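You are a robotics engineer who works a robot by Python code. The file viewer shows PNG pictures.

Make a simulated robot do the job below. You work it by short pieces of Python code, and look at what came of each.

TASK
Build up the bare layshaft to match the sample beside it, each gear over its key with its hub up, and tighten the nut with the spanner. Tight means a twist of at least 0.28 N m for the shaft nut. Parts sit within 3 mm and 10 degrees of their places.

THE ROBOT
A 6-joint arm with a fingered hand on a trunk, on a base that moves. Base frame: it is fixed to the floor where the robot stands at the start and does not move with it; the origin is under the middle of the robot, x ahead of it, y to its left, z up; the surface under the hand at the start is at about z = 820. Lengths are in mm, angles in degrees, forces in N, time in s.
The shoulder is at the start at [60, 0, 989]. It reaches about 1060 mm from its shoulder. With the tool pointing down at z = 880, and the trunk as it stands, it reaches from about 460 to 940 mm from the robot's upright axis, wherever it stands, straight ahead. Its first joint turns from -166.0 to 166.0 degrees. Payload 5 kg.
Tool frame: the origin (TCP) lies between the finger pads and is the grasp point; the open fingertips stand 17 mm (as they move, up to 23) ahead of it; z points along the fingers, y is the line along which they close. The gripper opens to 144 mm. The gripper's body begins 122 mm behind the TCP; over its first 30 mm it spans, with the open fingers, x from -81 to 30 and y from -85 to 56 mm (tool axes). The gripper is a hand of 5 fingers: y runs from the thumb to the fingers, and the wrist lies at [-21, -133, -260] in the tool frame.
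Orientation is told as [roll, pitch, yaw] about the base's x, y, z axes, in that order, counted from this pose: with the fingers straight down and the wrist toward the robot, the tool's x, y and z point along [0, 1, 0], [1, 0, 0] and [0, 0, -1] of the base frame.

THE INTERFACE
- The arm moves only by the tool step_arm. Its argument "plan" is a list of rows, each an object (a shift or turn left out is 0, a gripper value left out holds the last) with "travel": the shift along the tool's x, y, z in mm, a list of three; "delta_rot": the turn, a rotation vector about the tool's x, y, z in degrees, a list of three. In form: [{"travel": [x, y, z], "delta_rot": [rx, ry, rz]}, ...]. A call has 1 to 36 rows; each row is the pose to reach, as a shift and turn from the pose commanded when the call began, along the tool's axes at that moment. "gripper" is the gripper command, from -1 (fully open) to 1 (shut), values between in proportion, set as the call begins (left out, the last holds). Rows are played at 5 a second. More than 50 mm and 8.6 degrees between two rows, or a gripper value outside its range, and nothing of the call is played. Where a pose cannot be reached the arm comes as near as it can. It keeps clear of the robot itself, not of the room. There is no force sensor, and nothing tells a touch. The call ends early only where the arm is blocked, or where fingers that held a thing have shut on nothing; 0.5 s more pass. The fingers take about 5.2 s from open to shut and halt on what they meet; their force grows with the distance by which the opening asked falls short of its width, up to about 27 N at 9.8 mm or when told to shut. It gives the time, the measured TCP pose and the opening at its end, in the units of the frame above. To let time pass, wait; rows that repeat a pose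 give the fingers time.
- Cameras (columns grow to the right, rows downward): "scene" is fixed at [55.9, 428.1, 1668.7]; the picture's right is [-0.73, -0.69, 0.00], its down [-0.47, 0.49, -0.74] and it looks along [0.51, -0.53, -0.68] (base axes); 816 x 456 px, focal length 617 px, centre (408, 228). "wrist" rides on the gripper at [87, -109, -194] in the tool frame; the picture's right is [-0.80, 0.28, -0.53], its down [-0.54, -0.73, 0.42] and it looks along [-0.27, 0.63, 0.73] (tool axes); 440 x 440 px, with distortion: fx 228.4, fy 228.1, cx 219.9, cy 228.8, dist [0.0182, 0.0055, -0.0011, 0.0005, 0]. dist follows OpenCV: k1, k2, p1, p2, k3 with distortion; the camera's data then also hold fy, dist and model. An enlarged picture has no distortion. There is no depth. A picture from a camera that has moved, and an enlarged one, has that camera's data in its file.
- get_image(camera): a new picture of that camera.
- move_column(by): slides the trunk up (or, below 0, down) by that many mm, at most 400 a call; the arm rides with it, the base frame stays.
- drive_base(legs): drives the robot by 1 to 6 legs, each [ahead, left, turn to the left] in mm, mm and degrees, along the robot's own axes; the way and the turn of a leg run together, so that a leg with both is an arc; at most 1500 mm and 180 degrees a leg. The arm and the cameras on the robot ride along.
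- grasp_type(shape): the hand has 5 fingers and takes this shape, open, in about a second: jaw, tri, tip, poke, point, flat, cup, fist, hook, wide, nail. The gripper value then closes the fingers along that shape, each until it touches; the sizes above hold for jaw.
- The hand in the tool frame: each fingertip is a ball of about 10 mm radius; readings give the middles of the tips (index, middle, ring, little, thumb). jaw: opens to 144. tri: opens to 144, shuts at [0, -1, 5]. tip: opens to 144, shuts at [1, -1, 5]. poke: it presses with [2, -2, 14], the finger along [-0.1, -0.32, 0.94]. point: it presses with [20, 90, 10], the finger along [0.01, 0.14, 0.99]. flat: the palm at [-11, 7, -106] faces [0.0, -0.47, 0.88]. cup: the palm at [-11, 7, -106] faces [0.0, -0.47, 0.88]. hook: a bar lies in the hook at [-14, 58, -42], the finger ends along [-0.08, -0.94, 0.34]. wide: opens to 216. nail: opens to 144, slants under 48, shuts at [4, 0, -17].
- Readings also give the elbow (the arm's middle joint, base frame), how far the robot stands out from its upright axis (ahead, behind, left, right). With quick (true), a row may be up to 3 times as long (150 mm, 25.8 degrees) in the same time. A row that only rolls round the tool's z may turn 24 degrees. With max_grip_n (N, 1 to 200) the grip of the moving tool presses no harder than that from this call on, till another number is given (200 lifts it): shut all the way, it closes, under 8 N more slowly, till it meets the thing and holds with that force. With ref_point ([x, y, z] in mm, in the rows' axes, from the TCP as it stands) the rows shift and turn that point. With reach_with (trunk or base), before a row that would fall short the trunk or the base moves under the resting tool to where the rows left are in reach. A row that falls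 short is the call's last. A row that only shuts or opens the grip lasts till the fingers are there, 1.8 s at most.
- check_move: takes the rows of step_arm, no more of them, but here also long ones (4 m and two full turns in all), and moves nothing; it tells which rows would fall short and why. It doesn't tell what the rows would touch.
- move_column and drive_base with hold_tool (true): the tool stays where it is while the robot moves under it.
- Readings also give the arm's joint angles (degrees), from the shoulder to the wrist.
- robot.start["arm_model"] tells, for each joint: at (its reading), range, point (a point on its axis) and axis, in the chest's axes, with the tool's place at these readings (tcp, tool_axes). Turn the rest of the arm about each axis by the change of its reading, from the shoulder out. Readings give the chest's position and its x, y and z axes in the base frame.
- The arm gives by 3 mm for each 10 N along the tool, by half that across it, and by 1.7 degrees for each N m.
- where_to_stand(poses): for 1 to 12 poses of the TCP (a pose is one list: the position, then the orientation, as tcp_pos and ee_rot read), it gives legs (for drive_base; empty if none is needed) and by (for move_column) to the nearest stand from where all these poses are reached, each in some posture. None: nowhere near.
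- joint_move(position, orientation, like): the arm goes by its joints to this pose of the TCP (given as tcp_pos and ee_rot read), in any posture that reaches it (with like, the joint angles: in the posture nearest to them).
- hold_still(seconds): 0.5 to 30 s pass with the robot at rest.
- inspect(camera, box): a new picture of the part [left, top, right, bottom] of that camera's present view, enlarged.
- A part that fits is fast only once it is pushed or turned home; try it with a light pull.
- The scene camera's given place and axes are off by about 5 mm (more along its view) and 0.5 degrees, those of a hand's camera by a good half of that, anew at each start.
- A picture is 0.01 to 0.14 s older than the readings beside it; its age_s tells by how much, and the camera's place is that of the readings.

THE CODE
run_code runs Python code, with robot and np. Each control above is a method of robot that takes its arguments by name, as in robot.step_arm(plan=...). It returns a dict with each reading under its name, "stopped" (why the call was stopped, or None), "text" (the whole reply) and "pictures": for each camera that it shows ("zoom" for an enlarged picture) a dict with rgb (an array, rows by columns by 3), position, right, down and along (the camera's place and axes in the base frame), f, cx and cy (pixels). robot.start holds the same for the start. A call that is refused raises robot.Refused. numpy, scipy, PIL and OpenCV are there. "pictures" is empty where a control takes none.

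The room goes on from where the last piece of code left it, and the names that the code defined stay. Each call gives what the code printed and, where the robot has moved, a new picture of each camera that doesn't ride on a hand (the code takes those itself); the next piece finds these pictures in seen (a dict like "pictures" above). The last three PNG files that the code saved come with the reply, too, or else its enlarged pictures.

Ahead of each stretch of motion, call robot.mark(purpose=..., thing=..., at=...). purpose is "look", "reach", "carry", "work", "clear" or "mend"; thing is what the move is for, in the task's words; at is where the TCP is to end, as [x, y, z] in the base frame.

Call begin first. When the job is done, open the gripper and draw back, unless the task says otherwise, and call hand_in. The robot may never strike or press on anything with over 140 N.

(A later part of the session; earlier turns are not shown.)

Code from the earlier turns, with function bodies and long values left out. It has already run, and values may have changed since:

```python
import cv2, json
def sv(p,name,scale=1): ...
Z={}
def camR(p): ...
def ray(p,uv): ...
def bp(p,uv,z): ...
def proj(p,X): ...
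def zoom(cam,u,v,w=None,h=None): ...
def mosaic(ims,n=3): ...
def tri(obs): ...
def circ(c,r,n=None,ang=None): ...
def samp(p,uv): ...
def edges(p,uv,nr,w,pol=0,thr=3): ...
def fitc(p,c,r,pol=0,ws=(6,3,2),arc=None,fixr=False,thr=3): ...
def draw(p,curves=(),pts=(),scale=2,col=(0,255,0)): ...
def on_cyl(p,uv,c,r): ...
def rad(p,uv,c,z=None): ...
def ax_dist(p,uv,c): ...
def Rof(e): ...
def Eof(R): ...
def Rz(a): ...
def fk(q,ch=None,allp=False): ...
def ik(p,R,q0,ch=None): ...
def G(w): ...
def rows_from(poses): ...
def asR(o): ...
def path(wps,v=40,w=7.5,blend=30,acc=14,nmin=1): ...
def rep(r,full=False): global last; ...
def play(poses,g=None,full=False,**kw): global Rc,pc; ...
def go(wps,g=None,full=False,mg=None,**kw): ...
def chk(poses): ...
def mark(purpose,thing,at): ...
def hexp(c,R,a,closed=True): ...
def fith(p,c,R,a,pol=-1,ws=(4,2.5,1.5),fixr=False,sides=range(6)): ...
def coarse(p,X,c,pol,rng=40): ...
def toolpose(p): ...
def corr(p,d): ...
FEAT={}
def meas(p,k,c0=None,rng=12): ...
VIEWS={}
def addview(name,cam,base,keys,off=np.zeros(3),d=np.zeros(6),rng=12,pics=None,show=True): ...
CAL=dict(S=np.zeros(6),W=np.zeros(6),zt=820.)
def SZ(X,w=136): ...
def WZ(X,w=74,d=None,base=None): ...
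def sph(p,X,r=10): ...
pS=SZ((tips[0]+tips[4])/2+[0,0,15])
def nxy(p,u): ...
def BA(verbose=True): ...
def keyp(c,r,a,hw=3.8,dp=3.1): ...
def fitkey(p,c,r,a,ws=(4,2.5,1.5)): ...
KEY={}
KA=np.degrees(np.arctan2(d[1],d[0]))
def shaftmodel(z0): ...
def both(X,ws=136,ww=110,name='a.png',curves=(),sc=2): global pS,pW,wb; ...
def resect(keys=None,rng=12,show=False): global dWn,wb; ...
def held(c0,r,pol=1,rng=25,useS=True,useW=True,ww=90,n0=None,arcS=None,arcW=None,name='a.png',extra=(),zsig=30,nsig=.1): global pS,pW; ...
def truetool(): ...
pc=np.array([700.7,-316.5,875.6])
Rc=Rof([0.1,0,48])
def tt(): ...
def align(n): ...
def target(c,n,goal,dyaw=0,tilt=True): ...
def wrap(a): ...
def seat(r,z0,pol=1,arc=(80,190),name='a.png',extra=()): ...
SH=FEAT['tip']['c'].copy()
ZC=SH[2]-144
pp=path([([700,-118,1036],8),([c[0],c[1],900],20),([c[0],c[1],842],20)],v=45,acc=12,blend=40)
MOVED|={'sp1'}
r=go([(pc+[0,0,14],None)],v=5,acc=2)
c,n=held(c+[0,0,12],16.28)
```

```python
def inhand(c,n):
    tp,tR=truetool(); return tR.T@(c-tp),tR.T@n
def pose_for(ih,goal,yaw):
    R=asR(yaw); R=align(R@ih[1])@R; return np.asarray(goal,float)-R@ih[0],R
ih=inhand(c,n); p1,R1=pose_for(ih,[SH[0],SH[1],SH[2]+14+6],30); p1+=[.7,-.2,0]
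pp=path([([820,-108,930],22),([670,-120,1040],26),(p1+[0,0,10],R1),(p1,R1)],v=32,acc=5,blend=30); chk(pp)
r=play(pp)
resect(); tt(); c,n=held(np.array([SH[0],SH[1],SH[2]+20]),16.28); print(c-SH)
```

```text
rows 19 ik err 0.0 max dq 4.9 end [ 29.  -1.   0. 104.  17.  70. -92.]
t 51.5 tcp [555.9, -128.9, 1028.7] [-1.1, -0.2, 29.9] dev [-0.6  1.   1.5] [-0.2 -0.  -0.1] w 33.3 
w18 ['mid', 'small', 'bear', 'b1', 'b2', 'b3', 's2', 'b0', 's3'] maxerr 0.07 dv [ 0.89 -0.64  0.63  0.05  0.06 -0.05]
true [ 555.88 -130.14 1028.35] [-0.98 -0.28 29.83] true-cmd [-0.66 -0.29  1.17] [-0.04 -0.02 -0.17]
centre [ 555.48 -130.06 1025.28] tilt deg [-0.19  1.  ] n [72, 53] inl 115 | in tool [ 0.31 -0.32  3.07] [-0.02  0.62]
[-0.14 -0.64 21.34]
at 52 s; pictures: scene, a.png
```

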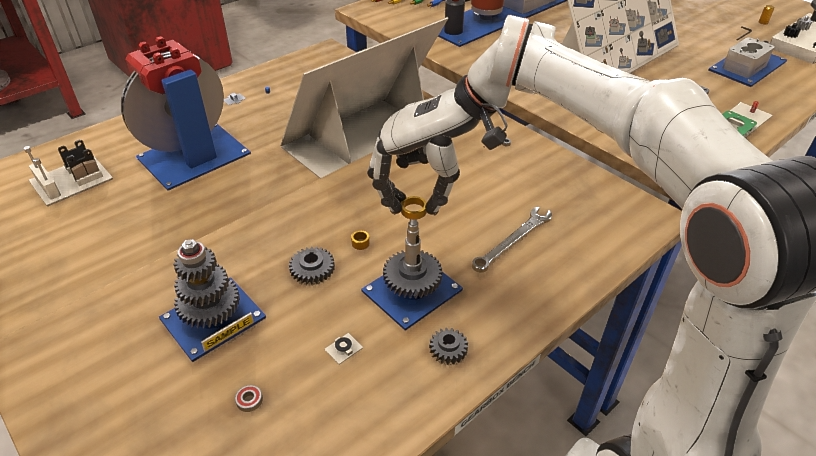

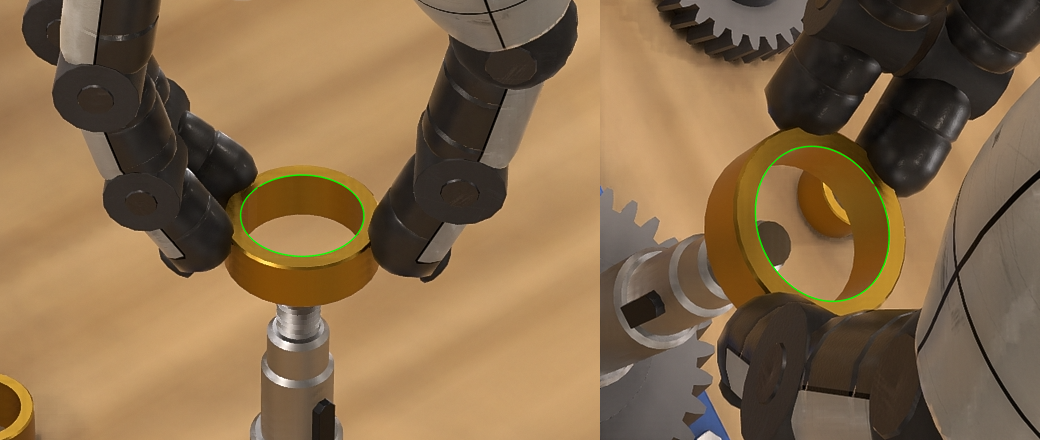

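```python
kd=np.array([np.cos(np.radians(KA)),np.sin(np.radians(KA)),0])
def ax(z): return np.array([SH[0],SH[1],z])
p1,R1=target(c,(n+[0,0,.5])/1.5,ax(ZC+45+14)+kd*1.0)
r=go([([p1[0],p1[1],pc[2]-30],R1),(p1,R1)],v=18,acc=3,blend=5)
resect(); tt(); c,n=held(ax(ZC+59),16.28,rng=10); print(c-ax(ZC+14))
```

```text
t 54.5 tcp [554.4, -128.4, 921.5] [-0.3, -0.4, 29.8] dev [-1.3  0.7  0.6] [-0.1  0.1 -0.2] w 32.3 
w19 ['mid', 'small', 'bear', 'b1', 'b2', 'b3', 's2', 's3'] maxerr 0.07 dv [ 0.2   0.35  0.88 -0.07  0.09  0.05]
true [ 553.7  -129.49  920.87] [-0.23 -0.42 29.81] true-cmd [-1.98 -0.34  0.02] [ 0.02  0.11 -0.19]
centre [ 552.87 -129.35  917.86] tilt deg [-1.04  1.26] n [79, 82] inl 153 | in tool [ 0.55 -0.68  3.  ] [1.39 0.14]
[-2.75  0.07 43.92]
at 55 s; pictures: scene, a.png
```

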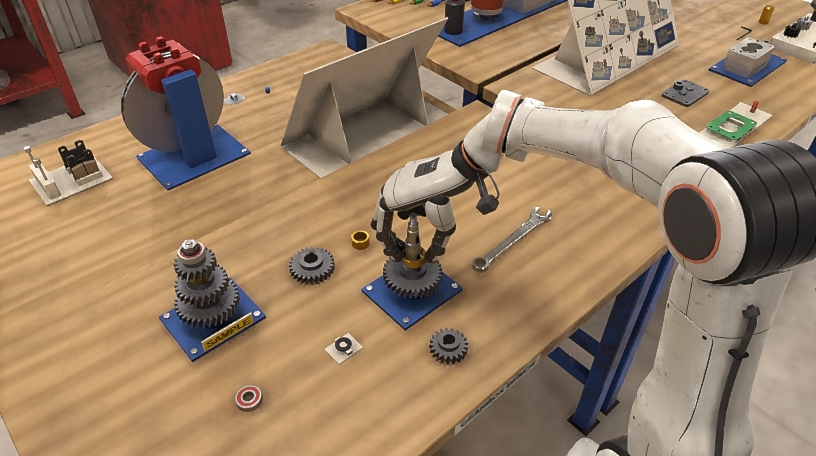

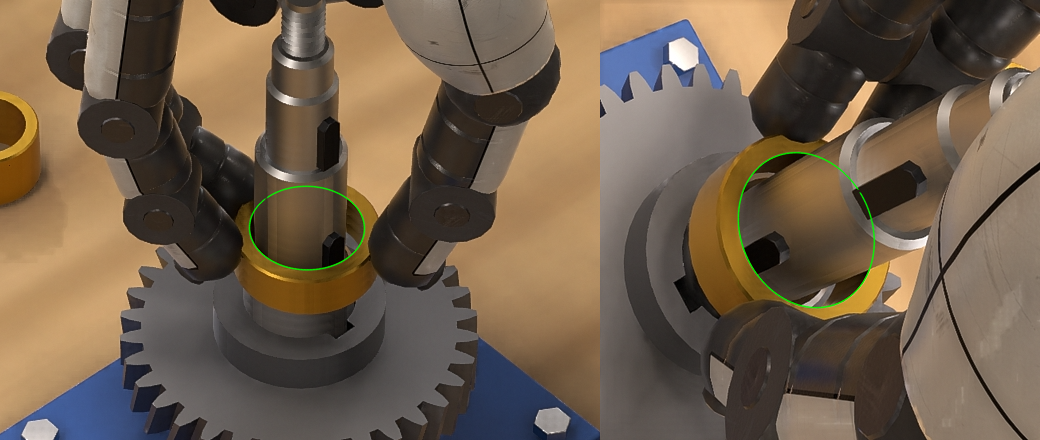

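```python
p1,R1=target(c,n,ax(ZC+28.3+14))
r=go([([p1[0],p1[1],pc[2]-.3],R1),(p1,R1)],v=3,acc=1,blend=.7)
resect(); tt(); c,n=held(ax(ZC+42),16.28,rng=4,pol=0,name=None); print(c-ax(ZC+14))
both(ax(ZC+42),ww=110,curves=[circ(ax(ZC+28),21,ang=np.radians(np.linspace(60,220,40))),circ(ax(ZC+42),20.5,ang=np.radians(np.linspace(60,220,40)))])
```

```text
t 56.6 tcp [557.6, -129.1, 906.5] [1.2, -0.4, 29.9] dev [-0.9  0.2  1.3] [-0.  -0.2 -0.1] w 32.2 
w20 ['mid', 'small', 'bear', 'b1', 'b2', 'b3', 's2', 's3'] maxerr 0.09 dv [-1.01  0.77 -0.42 -0.04  0.03 -0.05]
true [ 557.45 -130.08  906.13] [ 1.35 -0.36 29.82] true-cmd [-1.04 -0.8   0.95] [ 0.1  -0.09 -0.17]
centre [ 553.87 -127.33  906.43] tilt deg [ 0.17 -1.44] n [80, 37] inl 95 | in tool [ 4.18 -1.73 -0.2 ] [ 0.02 -0.21]
[-1.75  2.1  32.48]
at 57 s; pictures: scene, a.png
```

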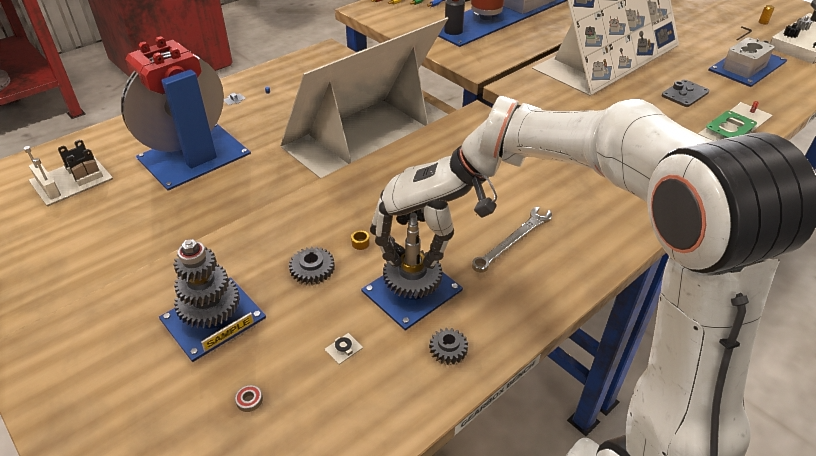

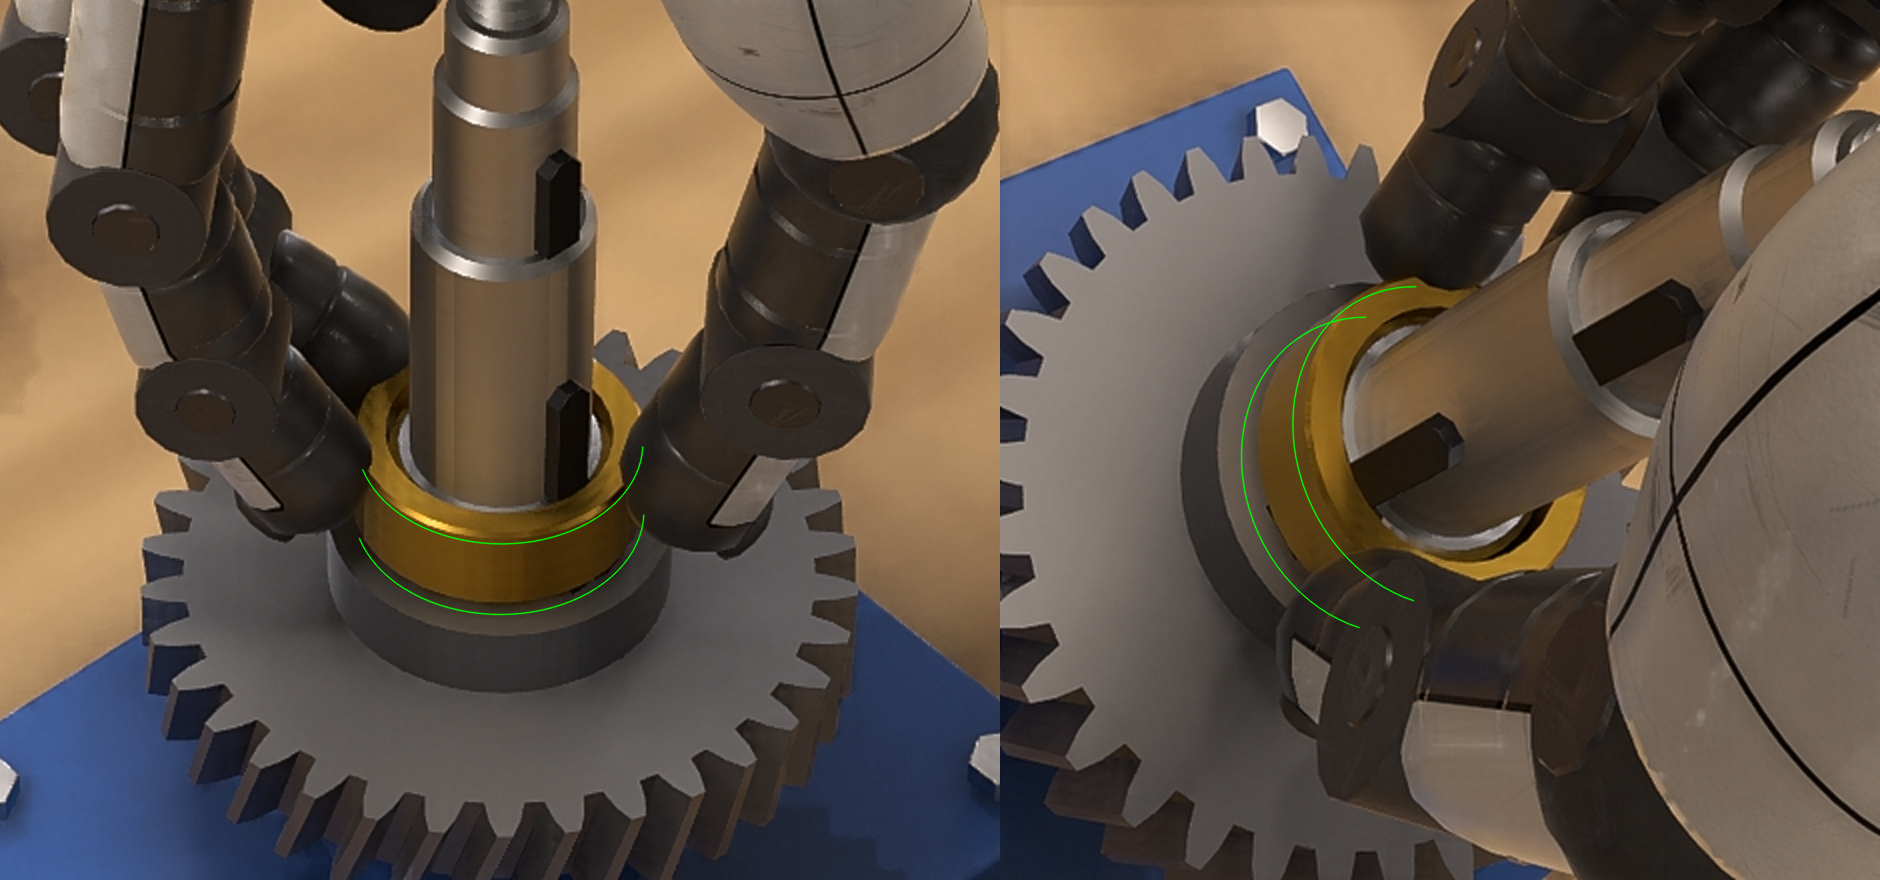

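```python
mark('clear','short spacer',ax(1035))
r=play([(pc,Rc)],g=G(98),max_grip_n=200)
c=FEAT['mid']['c']; ym=90; tg=np.array([c[0],c[1],842.])-asR(ym)[:,1]*.5
pp=path([([pc[0],pc[1],1045],32),([640,-90,1045],55),(tg+[0,0,70],ym),(tg,ym)],v=42,acc=11,blend=25); chk(pp)
print(np.array([[np.hypot(*(p[:2]-SH[:2])),np.hypot(*(p[:2]-c[:2])),p[2]] for p,_ in pp]).T.round(0))
print(robot.check_move(plan=rows_from(pp))['text'])
p=seat(21,ZC+28,extra=[circ(ax(ZC+42),20.5,ang=np.radians(np.linspace(60,220,40)))])
```

```text
t 58.6 tcp [559.7, -129.9, 906.4] [1.2, -0.4, 29.9] dev [ 1.2 -0.6  1.2] [-0.  -0.2 -0.1] w 98.6 
rows 17 ik err 0.0 max dq 8.9 end [  14.   53.    0.   52.    3.  104. -143.]
[[   3.    3.    3.    3.    3.   24.   52.   80.  104.  125.  146.  167.  187.  195.  195.  195.  195.]
 [ 192.  192.  192.  192.  192.  171.  143.  115.   91.   70.   49.   28.    8.    1.    1.    1.    1.]
 [ 910.  925.  950.  985. 1025. 1045. 1045. 1045. 1030. 1003.  976.  949.  920.  887.  862.  847.  842.]]
every row is in reach
fingertips at the last pose, as now bent (base frame): [[717.0, 16.0, 836.0], [742.0, 16.0, 837.0], [765.0, -53.0, 922.0], [781.0, -55.0, 931.0], [730.0, -104.0, 839.0]]
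at 59 s; pictures: scene, a.png
```

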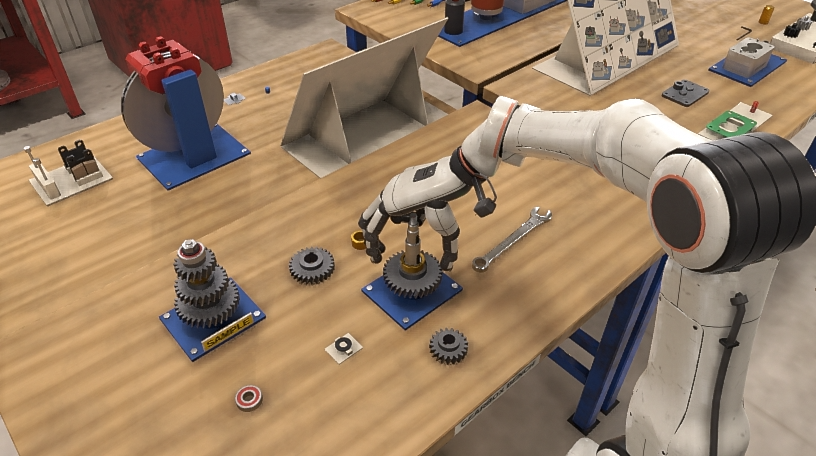

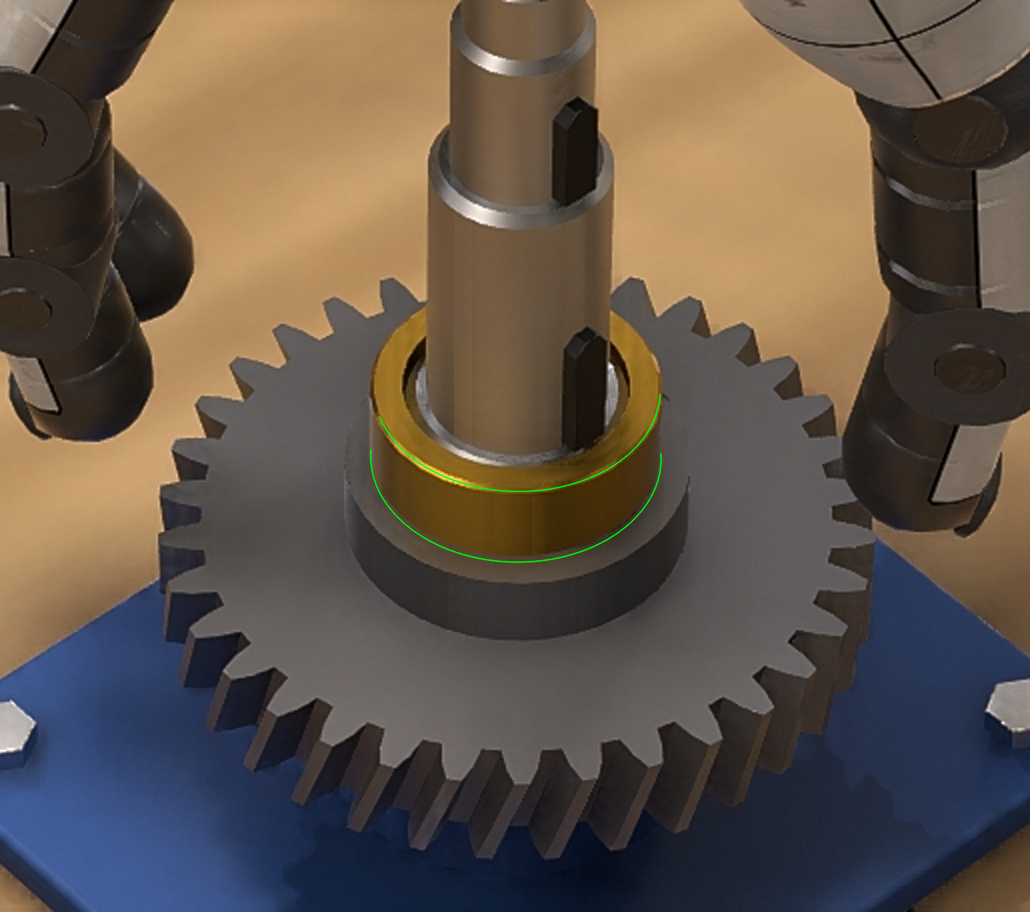

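```python
def crop(p,X,cur,w=130,h=110,sc=6):
    im=draw(p,cur,scale=sc); u=proj(p,X)*sc; return cv2.getRectSubPix(im,(w*sc,h*sc),(float(u[0]),float(u[1])))
A_=np.radians(np.linspace(100,125,12))
def ring(c,ri,ro,h): return [circ(c,ri,ang=A_),circ(c,ro,ang=A_),circ(c-[0,0,h],ro,ang=A_)]
p0=corr(Z['sp'],CAL['S'])
sv(np.hstack([crop(p,ax(ZC+28),ring(ax(ZC+42),16.3,21,14),160,120,5),crop(p0,FEAT['sp1']['c']-[0,0,14],ring(FEAT['sp1']['c'],16.3,21,14),160,120,5)]),'a.png')
```

```text
at 59 s; pictures: a.png
```

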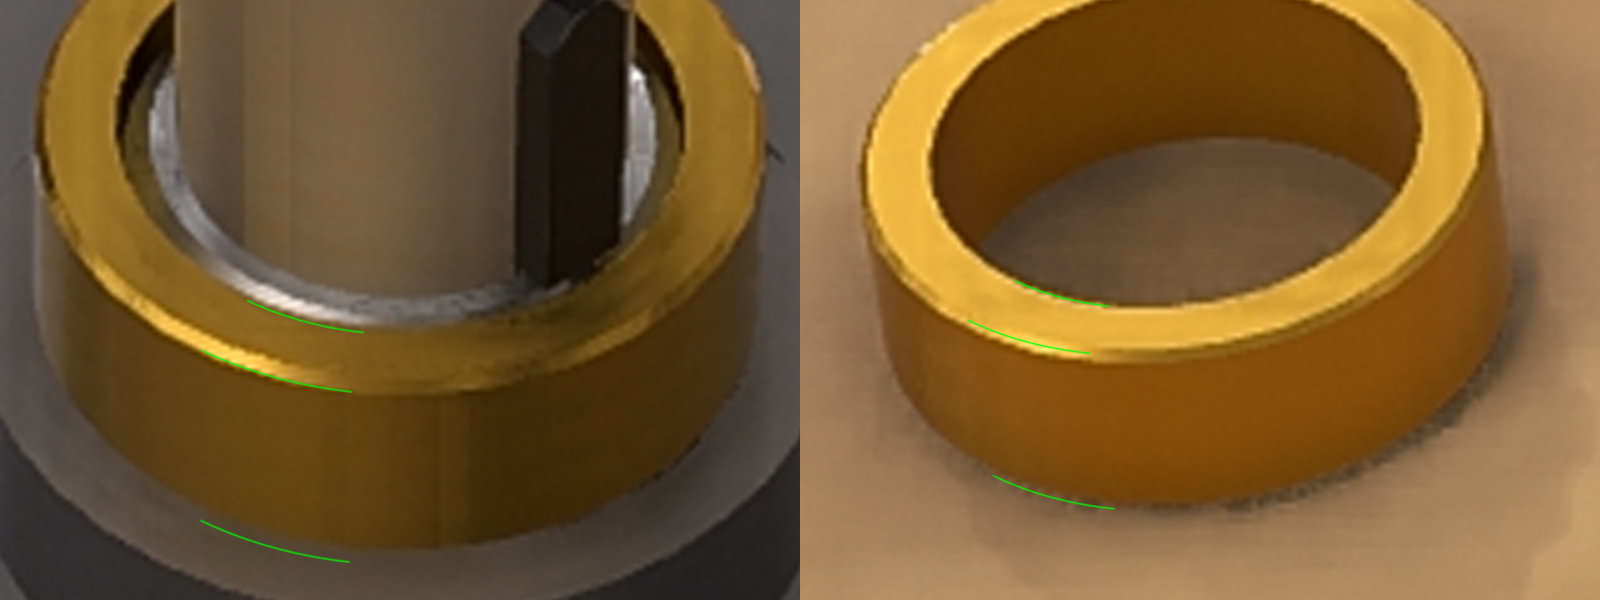

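```python
mark('reach','middle gear',tg-[0,0,6])
r=play(pp); print(r['fingertips'])
resect(); tp,tR=tt(); print(tR.T@(FEAT['mid']['c']-tp)); both(FEAT['mid']['c']-[0,0,10],ww=140,sc=1)
```

```text
t 62.4 tcp [729.3, -43.7, 842.0] [-0.2, -0.1, 90.1] dev [-0.9 -0.7 -0. ] [ 0.1 -0.2  0.1] w 98.7 
[[13.3, 59.0, 6.5], [-11.9, 59.3, 6.4], [-35.6, -9.5, -77.4], [-51.2, -11.3, -88.0], [-0.6, -61.1, 4.4]]
w21 ['mid', 'sp2', 'bear', 'b1', 's2', 's3'] maxerr 0.1 dv [ 0.53 -0.26  0.61  0.03  0.03  0.11]
true [730.29 -43.08 842.06] [ 0.07 -0.06 90.07] true-cmd [ 0.08 -0.11  0.06] [0.06 0.07 0.07]
[ 0.08  0.62 -3.98]
at 62 s; pictures: scene, a.png
```

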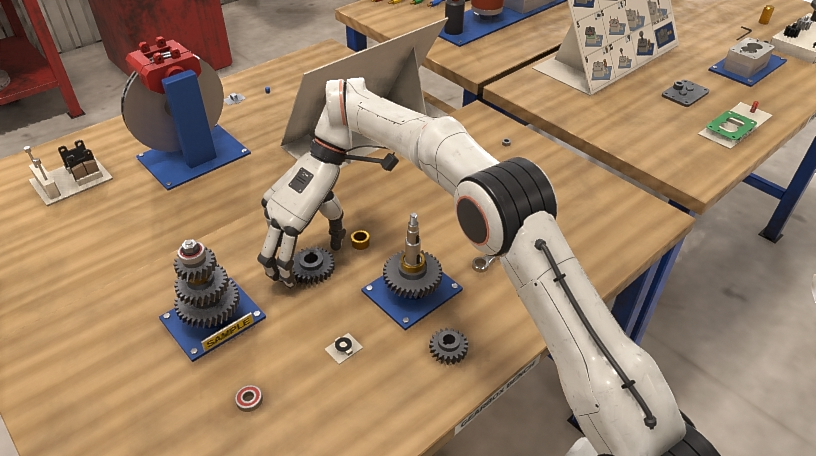

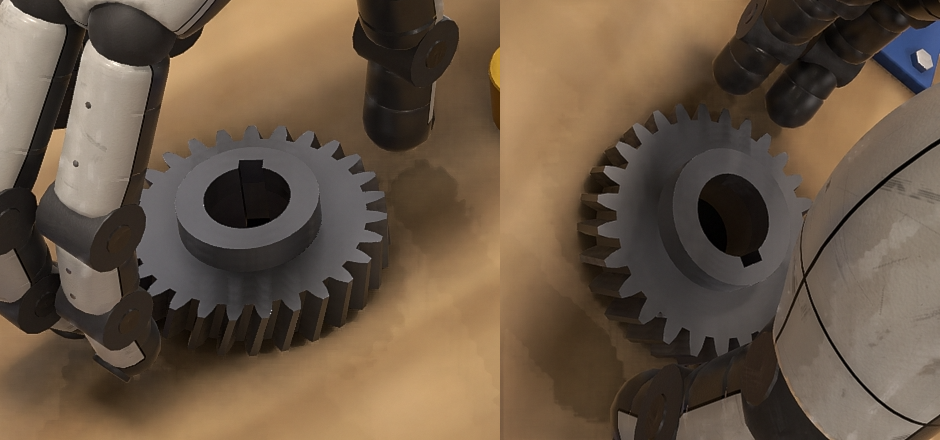

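```python
r=go([([pc[0],pc[1],835.2],None)],v=4,acc=2)
r=play([(pc,Rc)]*4,g=1); print(r['fingertips']); MOVED|={'mid'}
mark('carry','middle gear',ax(ZC+42+17))
r=go([(pc+[0,0,16],None)],v=3,acc=.8); print(r['fingertips'])
resect(); tt(); c,n=held(FEAT['mid']['c']+[0,0,13],13.28); K=fitkey(pW,c,13.28,KEY['mid']); print(K,fitkey(pS,c,13.28,KEY['mid']))
```

```text
t 63.4 tcp [730.2, -42.6, 837.1] [-0.2, -0.3, 90.2] dev [-0.   0.4  1.9] [ 0.3 -0.2  0.2] w 98.6 
t 65.9 tcp [730.3, -42.6, 837.2] [-0.1, 0.0, 90.1] dev [0.1 0.4 2. ] [ 0.  -0.1  0.1] w 72.3 
[[13.3, 45.8, 4.7], [-13.3, 45.5, 5.2], [-34.6, -8.1, -91.9], [-52.0, -8.3, -99.2], [-0.5, -49.3, 4.2]]
t 68.1 tcp [729.6, -43.3, 850.7] [-0.1, -0.1, 90.1] dev [-0.6 -0.3 -0.5] [ 0.1 -0.1  0.1] w 71.8 
[[13.3, 45.8, 4.7], [-13.3, 45.5, 5.2], [-36.2, -6.6, -93.1], [-51.3, -7.6, -100.4], [-0.5, -49.3, 4.2]]
w22 ['sp2', 'bear', 'b1', 's1', 's2', 's3'] maxerr 0.11 dv [-0.35 -0.45  0.32 -0.09  0.03  0.03]
true [731.1  -43.54 850.14] [ 0.01 -0.1  90.07] true-cmd [ 0.89 -0.57 -1.06] [0.1  0.01 0.07]
centre [731.08 -43.71 859.61] tilt deg [ 0.26 -0.47] n [110, 109] inl 221 | in tool [ 0.02 -0.15 -9.47] [-0.25 -0.38]
[-45.2    3.72   3.05  30.  ] [-44.75   3.71   3.04  30.  ]
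at 68 s; pictures: scene, a.png
```

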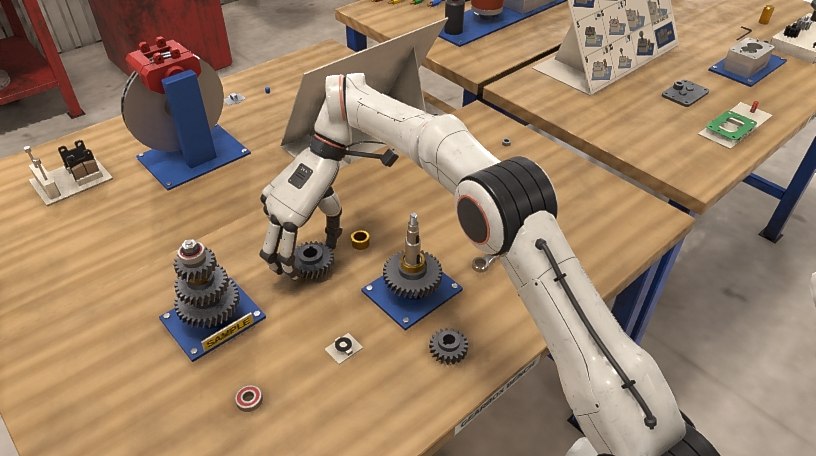

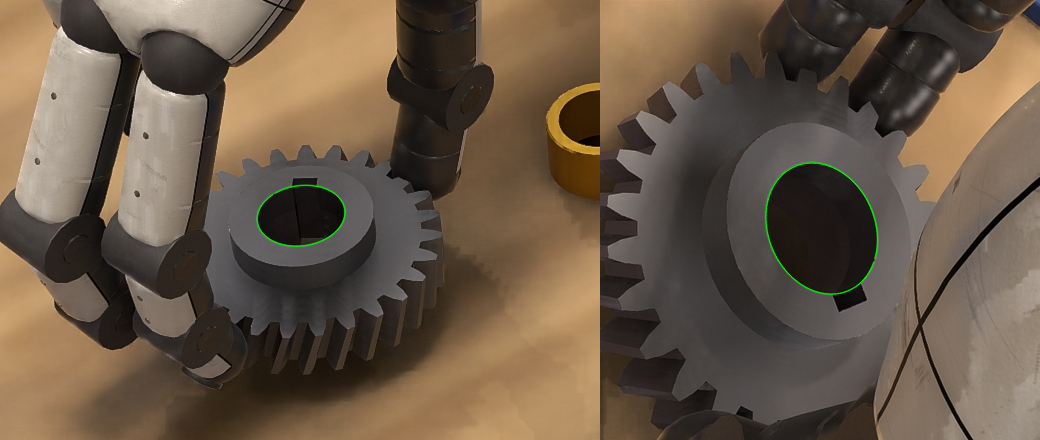

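```python
ih=inhand(c,n); p1,R1=pose_for(ih,ax(SH[2]+26+7),90.07+wrap(KA+45.0)); p1+=[.7,-.5,0]
pp=path([([722,-46,935],66),([655,-80,1036],12),(p1+[0,0,7],-43),(p1,R1)],v=26,w=7,acc=3.5,blend=30); chk(pp)
print(np.array([[np.hypot(*(p[:2]-SH[:2])),p[2]] for p,_ in pp]).T.round(0))
r=play(pp)
def pred(ih):
    tp,tR=truetool(); return tp+tR@ih[0],tR@ih[1]
resect(); tt(); c0,n0=pred(ih); print('pred',c0-SH); c,n=held(c0,13.28,useS=False,zsig=.1,rng=8); print(fitkey(pW,c,13.28,KA),c-SH)
```

```text
rows 28 ik err 0.0 max dq 11.8 end [  6.  -8.   0. 112. -48.  62.  41.]
[[ 195.  194.  193.  192.  191.  189.  186.  179.  170.  160.  151.  141.  132.  122.  112.   99.   86.   72.   58.   44.   31.   19.   10.    5.    2.    1.
     1.    1.]
 [ 853.  858.  865.  876.  891.  908.  927.  944.  957.  970.  983.  995. 1008. 1021. 1031. 1036. 1036. 1035. 1035. 1035. 1035. 1035. 1034. 1033. 1031. 1029.
  1028. 1027.]]
t 74.1 tcp [555.4, -129.7, 1028.0] [-0.1, 0.2, -49.8] dev [-0.9  0.3  0.5] [-0.  -0.2  0.1] w 71.6 
w23 ['small', 'sp2', 'b1', 'b2'] maxerr 0.05 dv [-0.01 -0.3   0.    0.01  0.04  0.07]
true [ 555.69 -130.04 1028.17] [ -0.03   0.15 -49.93] true-cmd [-0.64  0.    0.7 ] [-0.03 -0.31  0.01]
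pred [ 0.01 -0.49 33.7 ]
centre [ 555.64 -128.21 1038.9 ] tilt deg [-0.33  1.65] n [97] inl 93 | in tool [  1.13  -1.45 -10.72] [ 0.78 -1.63]
[175.82   3.76   2.86  30.  ] [ 0.02  1.21 34.95]
at 74 s; pictures: scene, a.png
```

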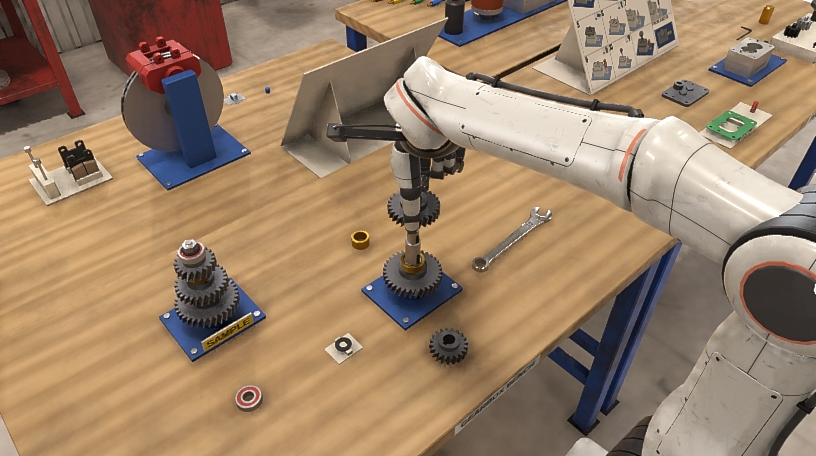

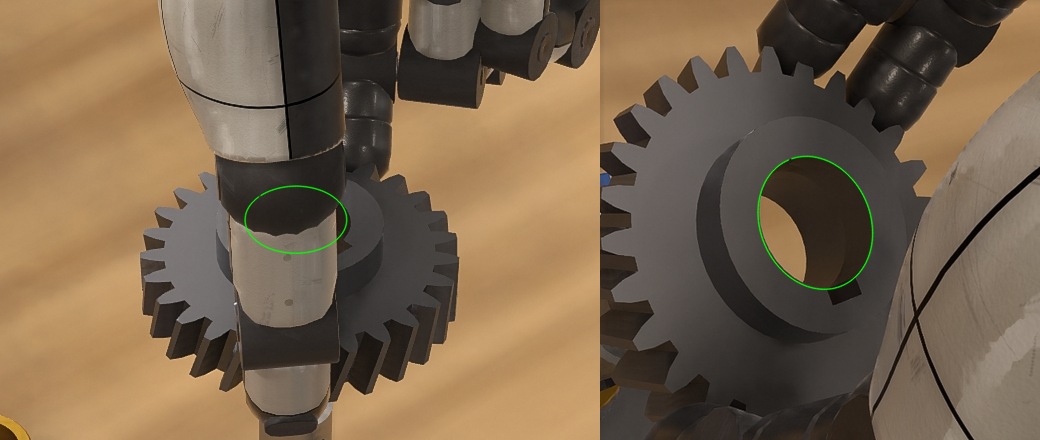

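```python
def gearmodel(c,n,rb,rh,hh,ro,ka=None):
    return [circ(c,rb,n),circ(c,rh,n),circ(c-n*hh,rh,n),circ(c-n*hh,ro,n),circ(c-n*(hh+16),ro,n),keyp(c,rb,KA if ka is None else ka)]
c,n=held(c0,13.28,pol=0,useS=False,zsig=.03,rng=0,name=None); print(fitkey(pW,c,13.28,KA),c-SH)
M=gearmodel(c0,n0,13.28,22,10,41.8)
sv(np.hstack([draw(pS,M)[16:896,400:1230],draw(pW,M)]),'a.png')
```

```text
centre [ 555.76 -129.36 1037.67] tilt deg [0.45 0.83] n [120] inl 117 | in tool [ 0.48 -0.49 -9.49] [ 0.85 -0.49]
[174.93   3.79   3.1   30.  ] [ 0.14  0.06 33.72]
at 74 s; pictures: a.png
```

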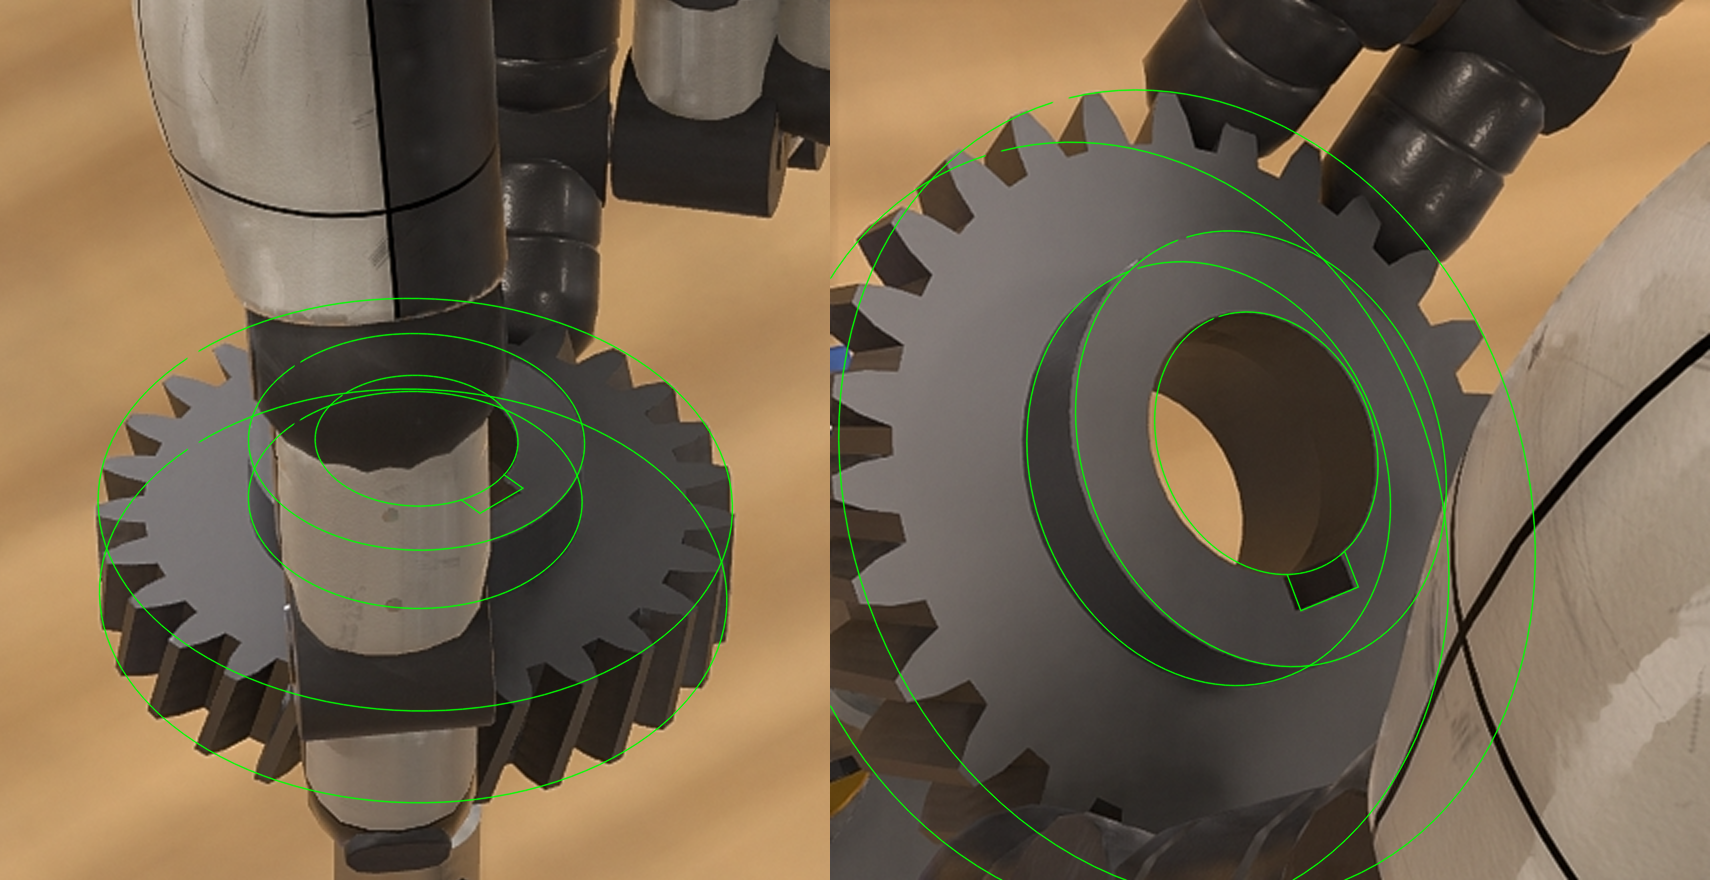

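```python
ih=inhand((c+c0)/2,(n+n0)/2)
p1,R1=target((c+c0)/2,(n+n0)/2,ax(ZC+91+26)+[.3,0,0],0,tilt=False)
r=go([(p1,R1)],v=12,acc=3)
resect(); tt(); c0,n0=pred(ih); print('pred',c0-ax(ZC+26)); c,n=held(c0,13.28,pol=0,useS=False,zsig=.03,rng=0); print(fitkey(pW,c,13.28,KA),c-ax(ZC+26))
```

```text
t 76.4 tcp [555.2, -131.9, 966.3] [-0.2, 0.2, -49.8] dev [-1.4 -2.1 -0.5] [-0.1 -0.2  0.1] w 71.0 
w24 ['small', 'sp2', 'b1', 'b2'] maxerr 0.04 dv [ 0.28  0.27 -0.69 -0.03  0.05  0.03]
true [ 555.54 -129.95  966.43] [ -0.08   0.29 -49.87] true-cmd [-1.01 -0.13 -0.32] [ 0.04 -0.18  0.07]
pred [-0.05 -0.15 89.97]
centre [ 555.64 -129.61  975.93] tilt deg [0.68 0.39] n [106] inl 95 | in tool [ 0.28 -0.25 -9.49] [ 0.69 -0.15]
[175.72   3.75   3.05  30.  ] [ 0.02 -0.18 89.99]
at 76 s; pictures: scene, a.png
```

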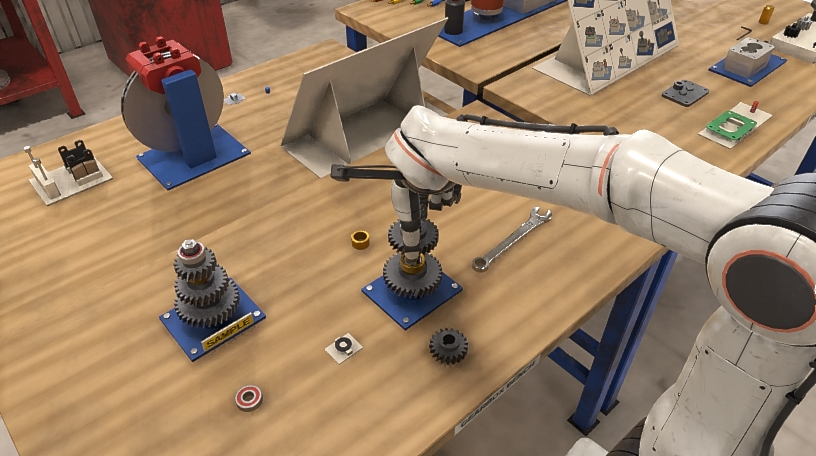

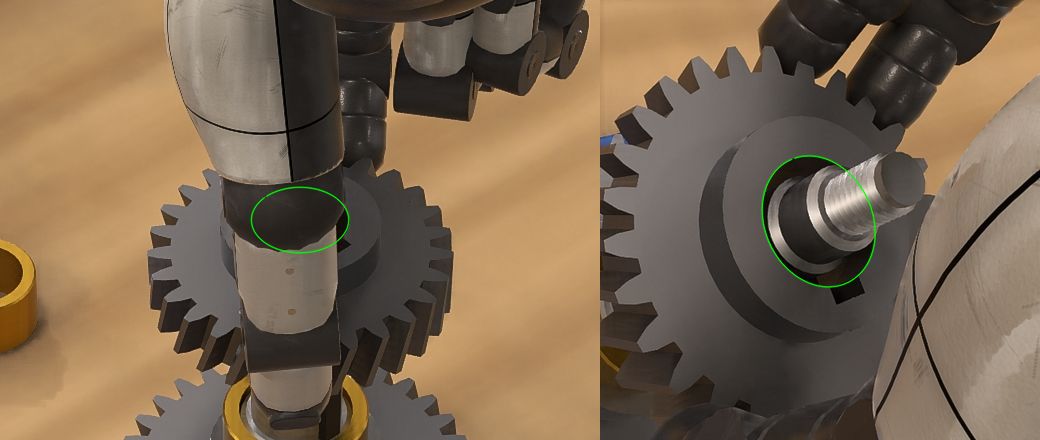

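```python
p1,R1=target(c,n,ax(ZC+42+26)+[.2,.1,0],-.3,tilt=False)
r=go([([p1[0],p1[1],pc[2]-1],R1),(p1,R1)],v=5,acc=1.2,blend=1)
resect(); tt(); c0,n0=pred(ih); print('pred',c0-ax(ZC+26))
both(ax(ZC+68),ww=110,curves=gearmodel(ax(ZC+68),np.array([0,0,1.]),13.28,22,10,41.8)[1:4:2],sc=2)
```

```text
t 79.4 tcp [556.1, -130.8, 920.2] [-0.2, 0.2, -50.2] dev [-0.6 -1.3  1.4] [-0.1 -0.2  0. ] w 70.9 
w25 ['sp2', 'b1', 'b2'] maxerr 0.02 dv [ 0.19 -0.46 -0.75  0.07  0.02  0.06]
true [ 555.44 -129.32  919.32] [ -0.12   0.16 -50.35] true-cmd [-1.3   0.22  0.55] [-0.08 -0.23 -0.11]
pred [-0.16  0.51 42.86]
at 79 s; pictures: scene, a.png
```

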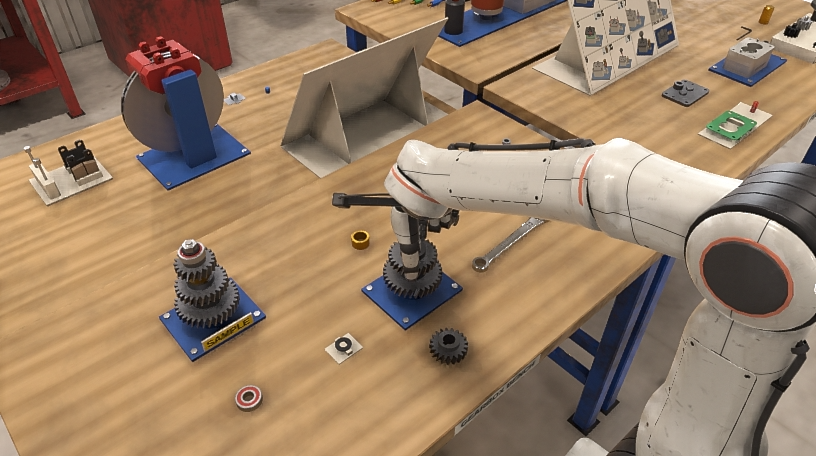

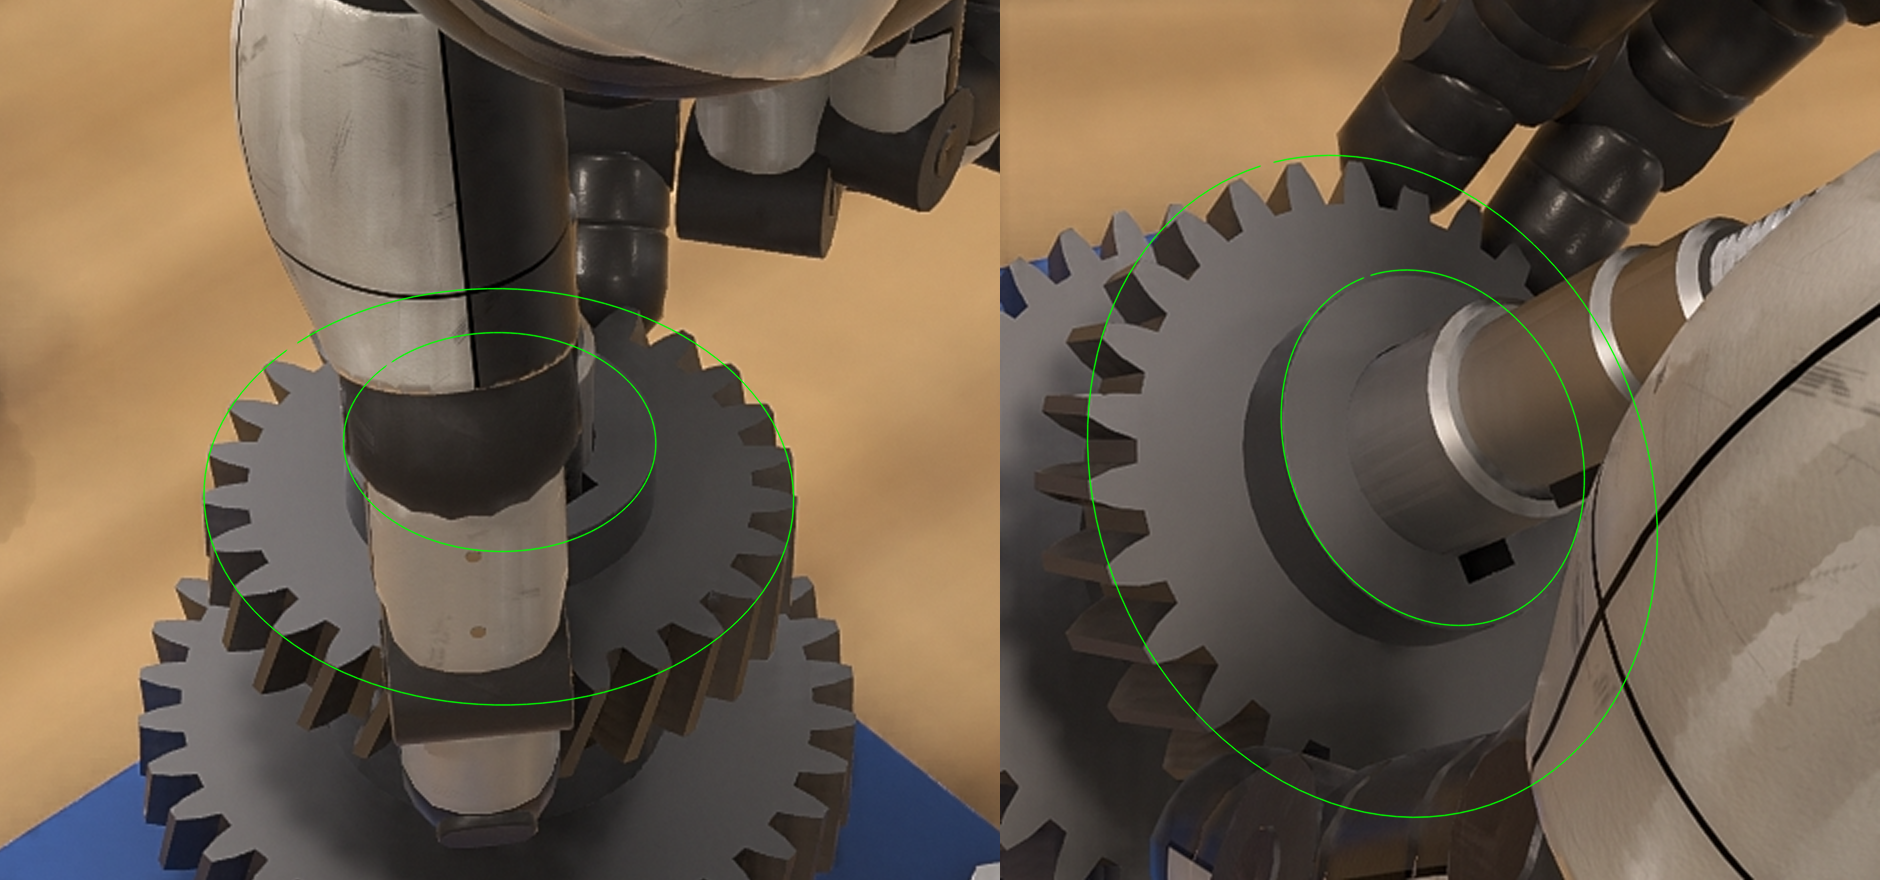

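```python
mark('clear','middle gear',ax(1035))
r=play([(pc,Rc)],g=G(94))
r=go([([pc[0],pc[1],1036],-42)],v=40,acc=12)
c=FEAT['sp2']['c']; ys=-20; tg=np.array([c[0],c[1],838.3])+asR(ys)[:,1]*.5+[.5,0,0]; mark('reach','tall spacer',tg)
pp=path([([650,-142,1036],-33),(tg+[0,0,110],ys),(tg,ys)],v=40,acc=9,blend=25); chk(pp)
print(np.array([[np.hypot(*(p[:2]-SH[:2])),np.hypot(*(p[:2]-c[:2])),p[2]] for p,_ in pp]).T.round(0))
r=play(pp,g=G(48)); print(r['fingertips'])
resect(); tp,tR=tt(); print(tR.T@(c-tp)); both(c,ww=110,sc=1)
```

```text
t 80.9 tcp [556.0, -130.4, 920.3] [-0.2, 0.2, -50.2] dev [-0.7 -0.9  1.5] [-0.1 -0.2  0. ] w 94.2 
t 83.0 tcp [555.0, -129.1, 1035.9] [-0.2, -0.3, -42.2] dev [-1.7  0.4 -0.1] [-0.3 -0.1 -0.2] w 94.2 
rows 13 ik err 0.0 max dq 5.9 end [ 14.  23.   0. 101. -18.  22.  11.]
[[   5.   17.   36.   64.   97.  121.  143.  158.  159.  159.  159.  159.  159.]
 [ 153.  141.  121.   94.   60.   36.   15.    0.    1.    1.    1.    1.    1.]
 [1036. 1036. 1036. 1036. 1028. 1000.  970.  936.  901.  874.  854.  842.  838.]]
t 86.7 tcp [713.1, -149.2, 838.7] [0.2, 0.0, -20.2] dev [0.3 1.1 0.4] [ 0.2 -0.1 -0.2] w 47.6 
[[11.7, 34.5, 5.2], [-12.9, 34.3, 6.6], [-34.9, -9.8, -79.3], [-52.0, -12.0, -87.7], [-0.1, -34.6, 3.9]]
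w26 ['sp2', 'b1', 'b0'] maxerr 0.04 dv [-0.49 -0.31  0.13 -0.02 -0.02 -0.02]
true [ 711.83 -150.07  838.25] [  0.18   0.08 -20.22] true-cmd [-1.01  0.22 -0.05] [ 0.2   0.01 -0.22]
[-0.03  0.06 -1.8 ]
at 87 s; pictures: scene, a.png
```

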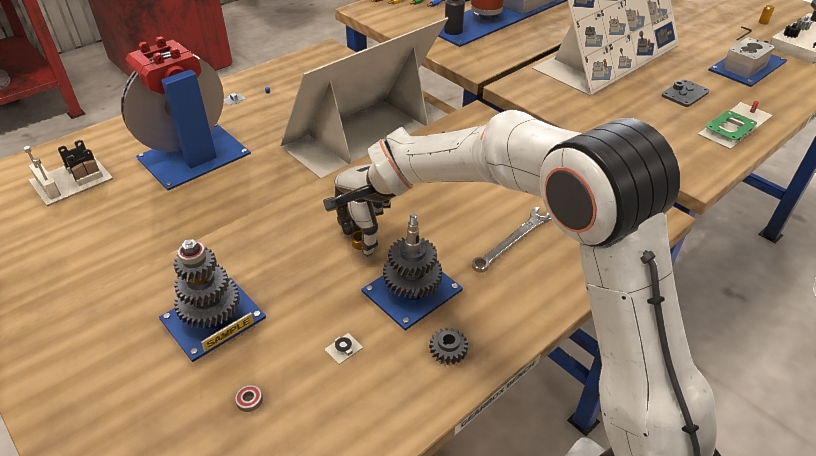

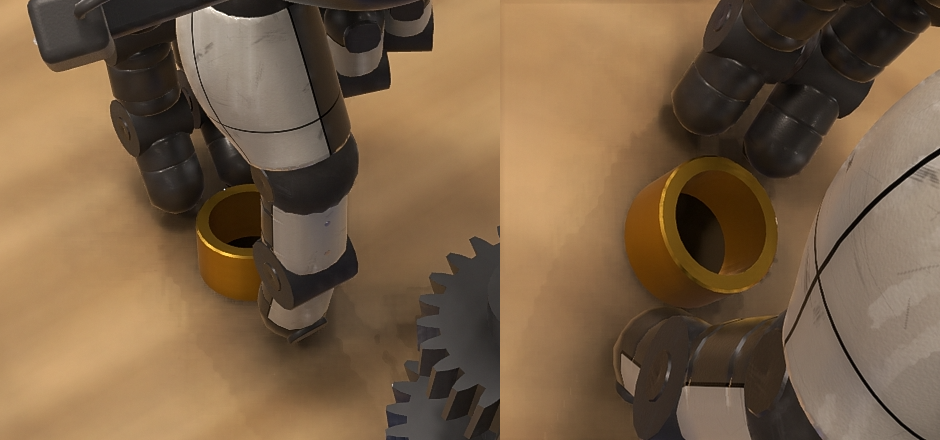

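```python
r=play([(pc,Rc)]*2,g=1,max_grip_n=10); print(r['fingertips']); MOVED|={'sp2'}
resect(); tt(); c,n=held(FEAT['sp2']['c'],13.28,useS=False,zsig=.03,name=None); ih=(inhand(c,n)[0],np.array([0,0,-1.]))
assert 20<r['grip_width']<36 and np.hypot(*ih[0][:2])<5
mark('carry','tall spacer',ax(ZC+68+19))
p1,R1=pose_for(ih,ax(SH[2]+20+6),28); p1+=[.7,0,0]
pp=path([([708,-149,945],-14),([650,-141,1038],6),(p1+[0,0,8],25),(p1,R1)],v=32,acc=4,blend=30); chk(pp)
r=play(pp)
resect(); tt(); c,n=held(pred(ih)[0],13.28,pol=0,rng=0); print(c-SH)
```

```text
t 88.8 tcp [712.7, -150.7, 838.8] [0.2, 0.0, -20.3] dev [-0.1 -0.4  0.5] [ 0.2 -0.1 -0.3] w 23.5 
[[12.5, 19.1, 6.2], [-11.9, 20.9, 4.7], [-34.3, -8.4, -89.1], [-51.7, -8.8, -98.1], [-0.8, -27.5, 3.7]]
w27 ['b1', 'b0'] maxerr 0.0 dv [ 0.25 -0.31  0.29  0.04  0.02 -0.02]
true [ 712.02 -150.68  838.47] [  0.2    0.14 -20.18] true-cmd [-0.82 -0.38  0.17] [ 0.24  0.07 -0.18]
centre [ 710.75 -150.37  840.08] tilt deg [-0.    0.19] n [104] inl 103 | in tool [-0.14 -1.3  -1.61] [ 0.37 -0.21]
rows 18 ik err 0.0 max dq 12.3 end [ 28.  -1.   0. 104.  16.  70. -89.]
t 92.9 tcp [557.1, -130.9, 1027.9] [-0.2, -0.3, 27.7] dev [-0.3 -2.2 -0.4] [-0.  -0.4 -0.3] w 22.9 
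w28 ['small', 'bear', 'b1', 'b2', 'b3', 's2', 'b0', 's3'] maxerr 0.06 dv [-0.36 -1.2   0.76  0.08 -0.06 -0.01]
true [ 556.49 -128.61 1027.68] [-0.07 -0.27 27.75] true-cmd [-0.91  0.08 -0.66] [ 0.06 -0.27 -0.25]
centre [ 555.07 -128.94 1028.93] tilt deg [-0.54  0.78] n [118, 116] inl 236 | in tool [ 0.36 -1.41 -1.26] [0.87 0.15]
[-0.55  0.48 24.99]
at 93 s; pictures: scene, a.png
```

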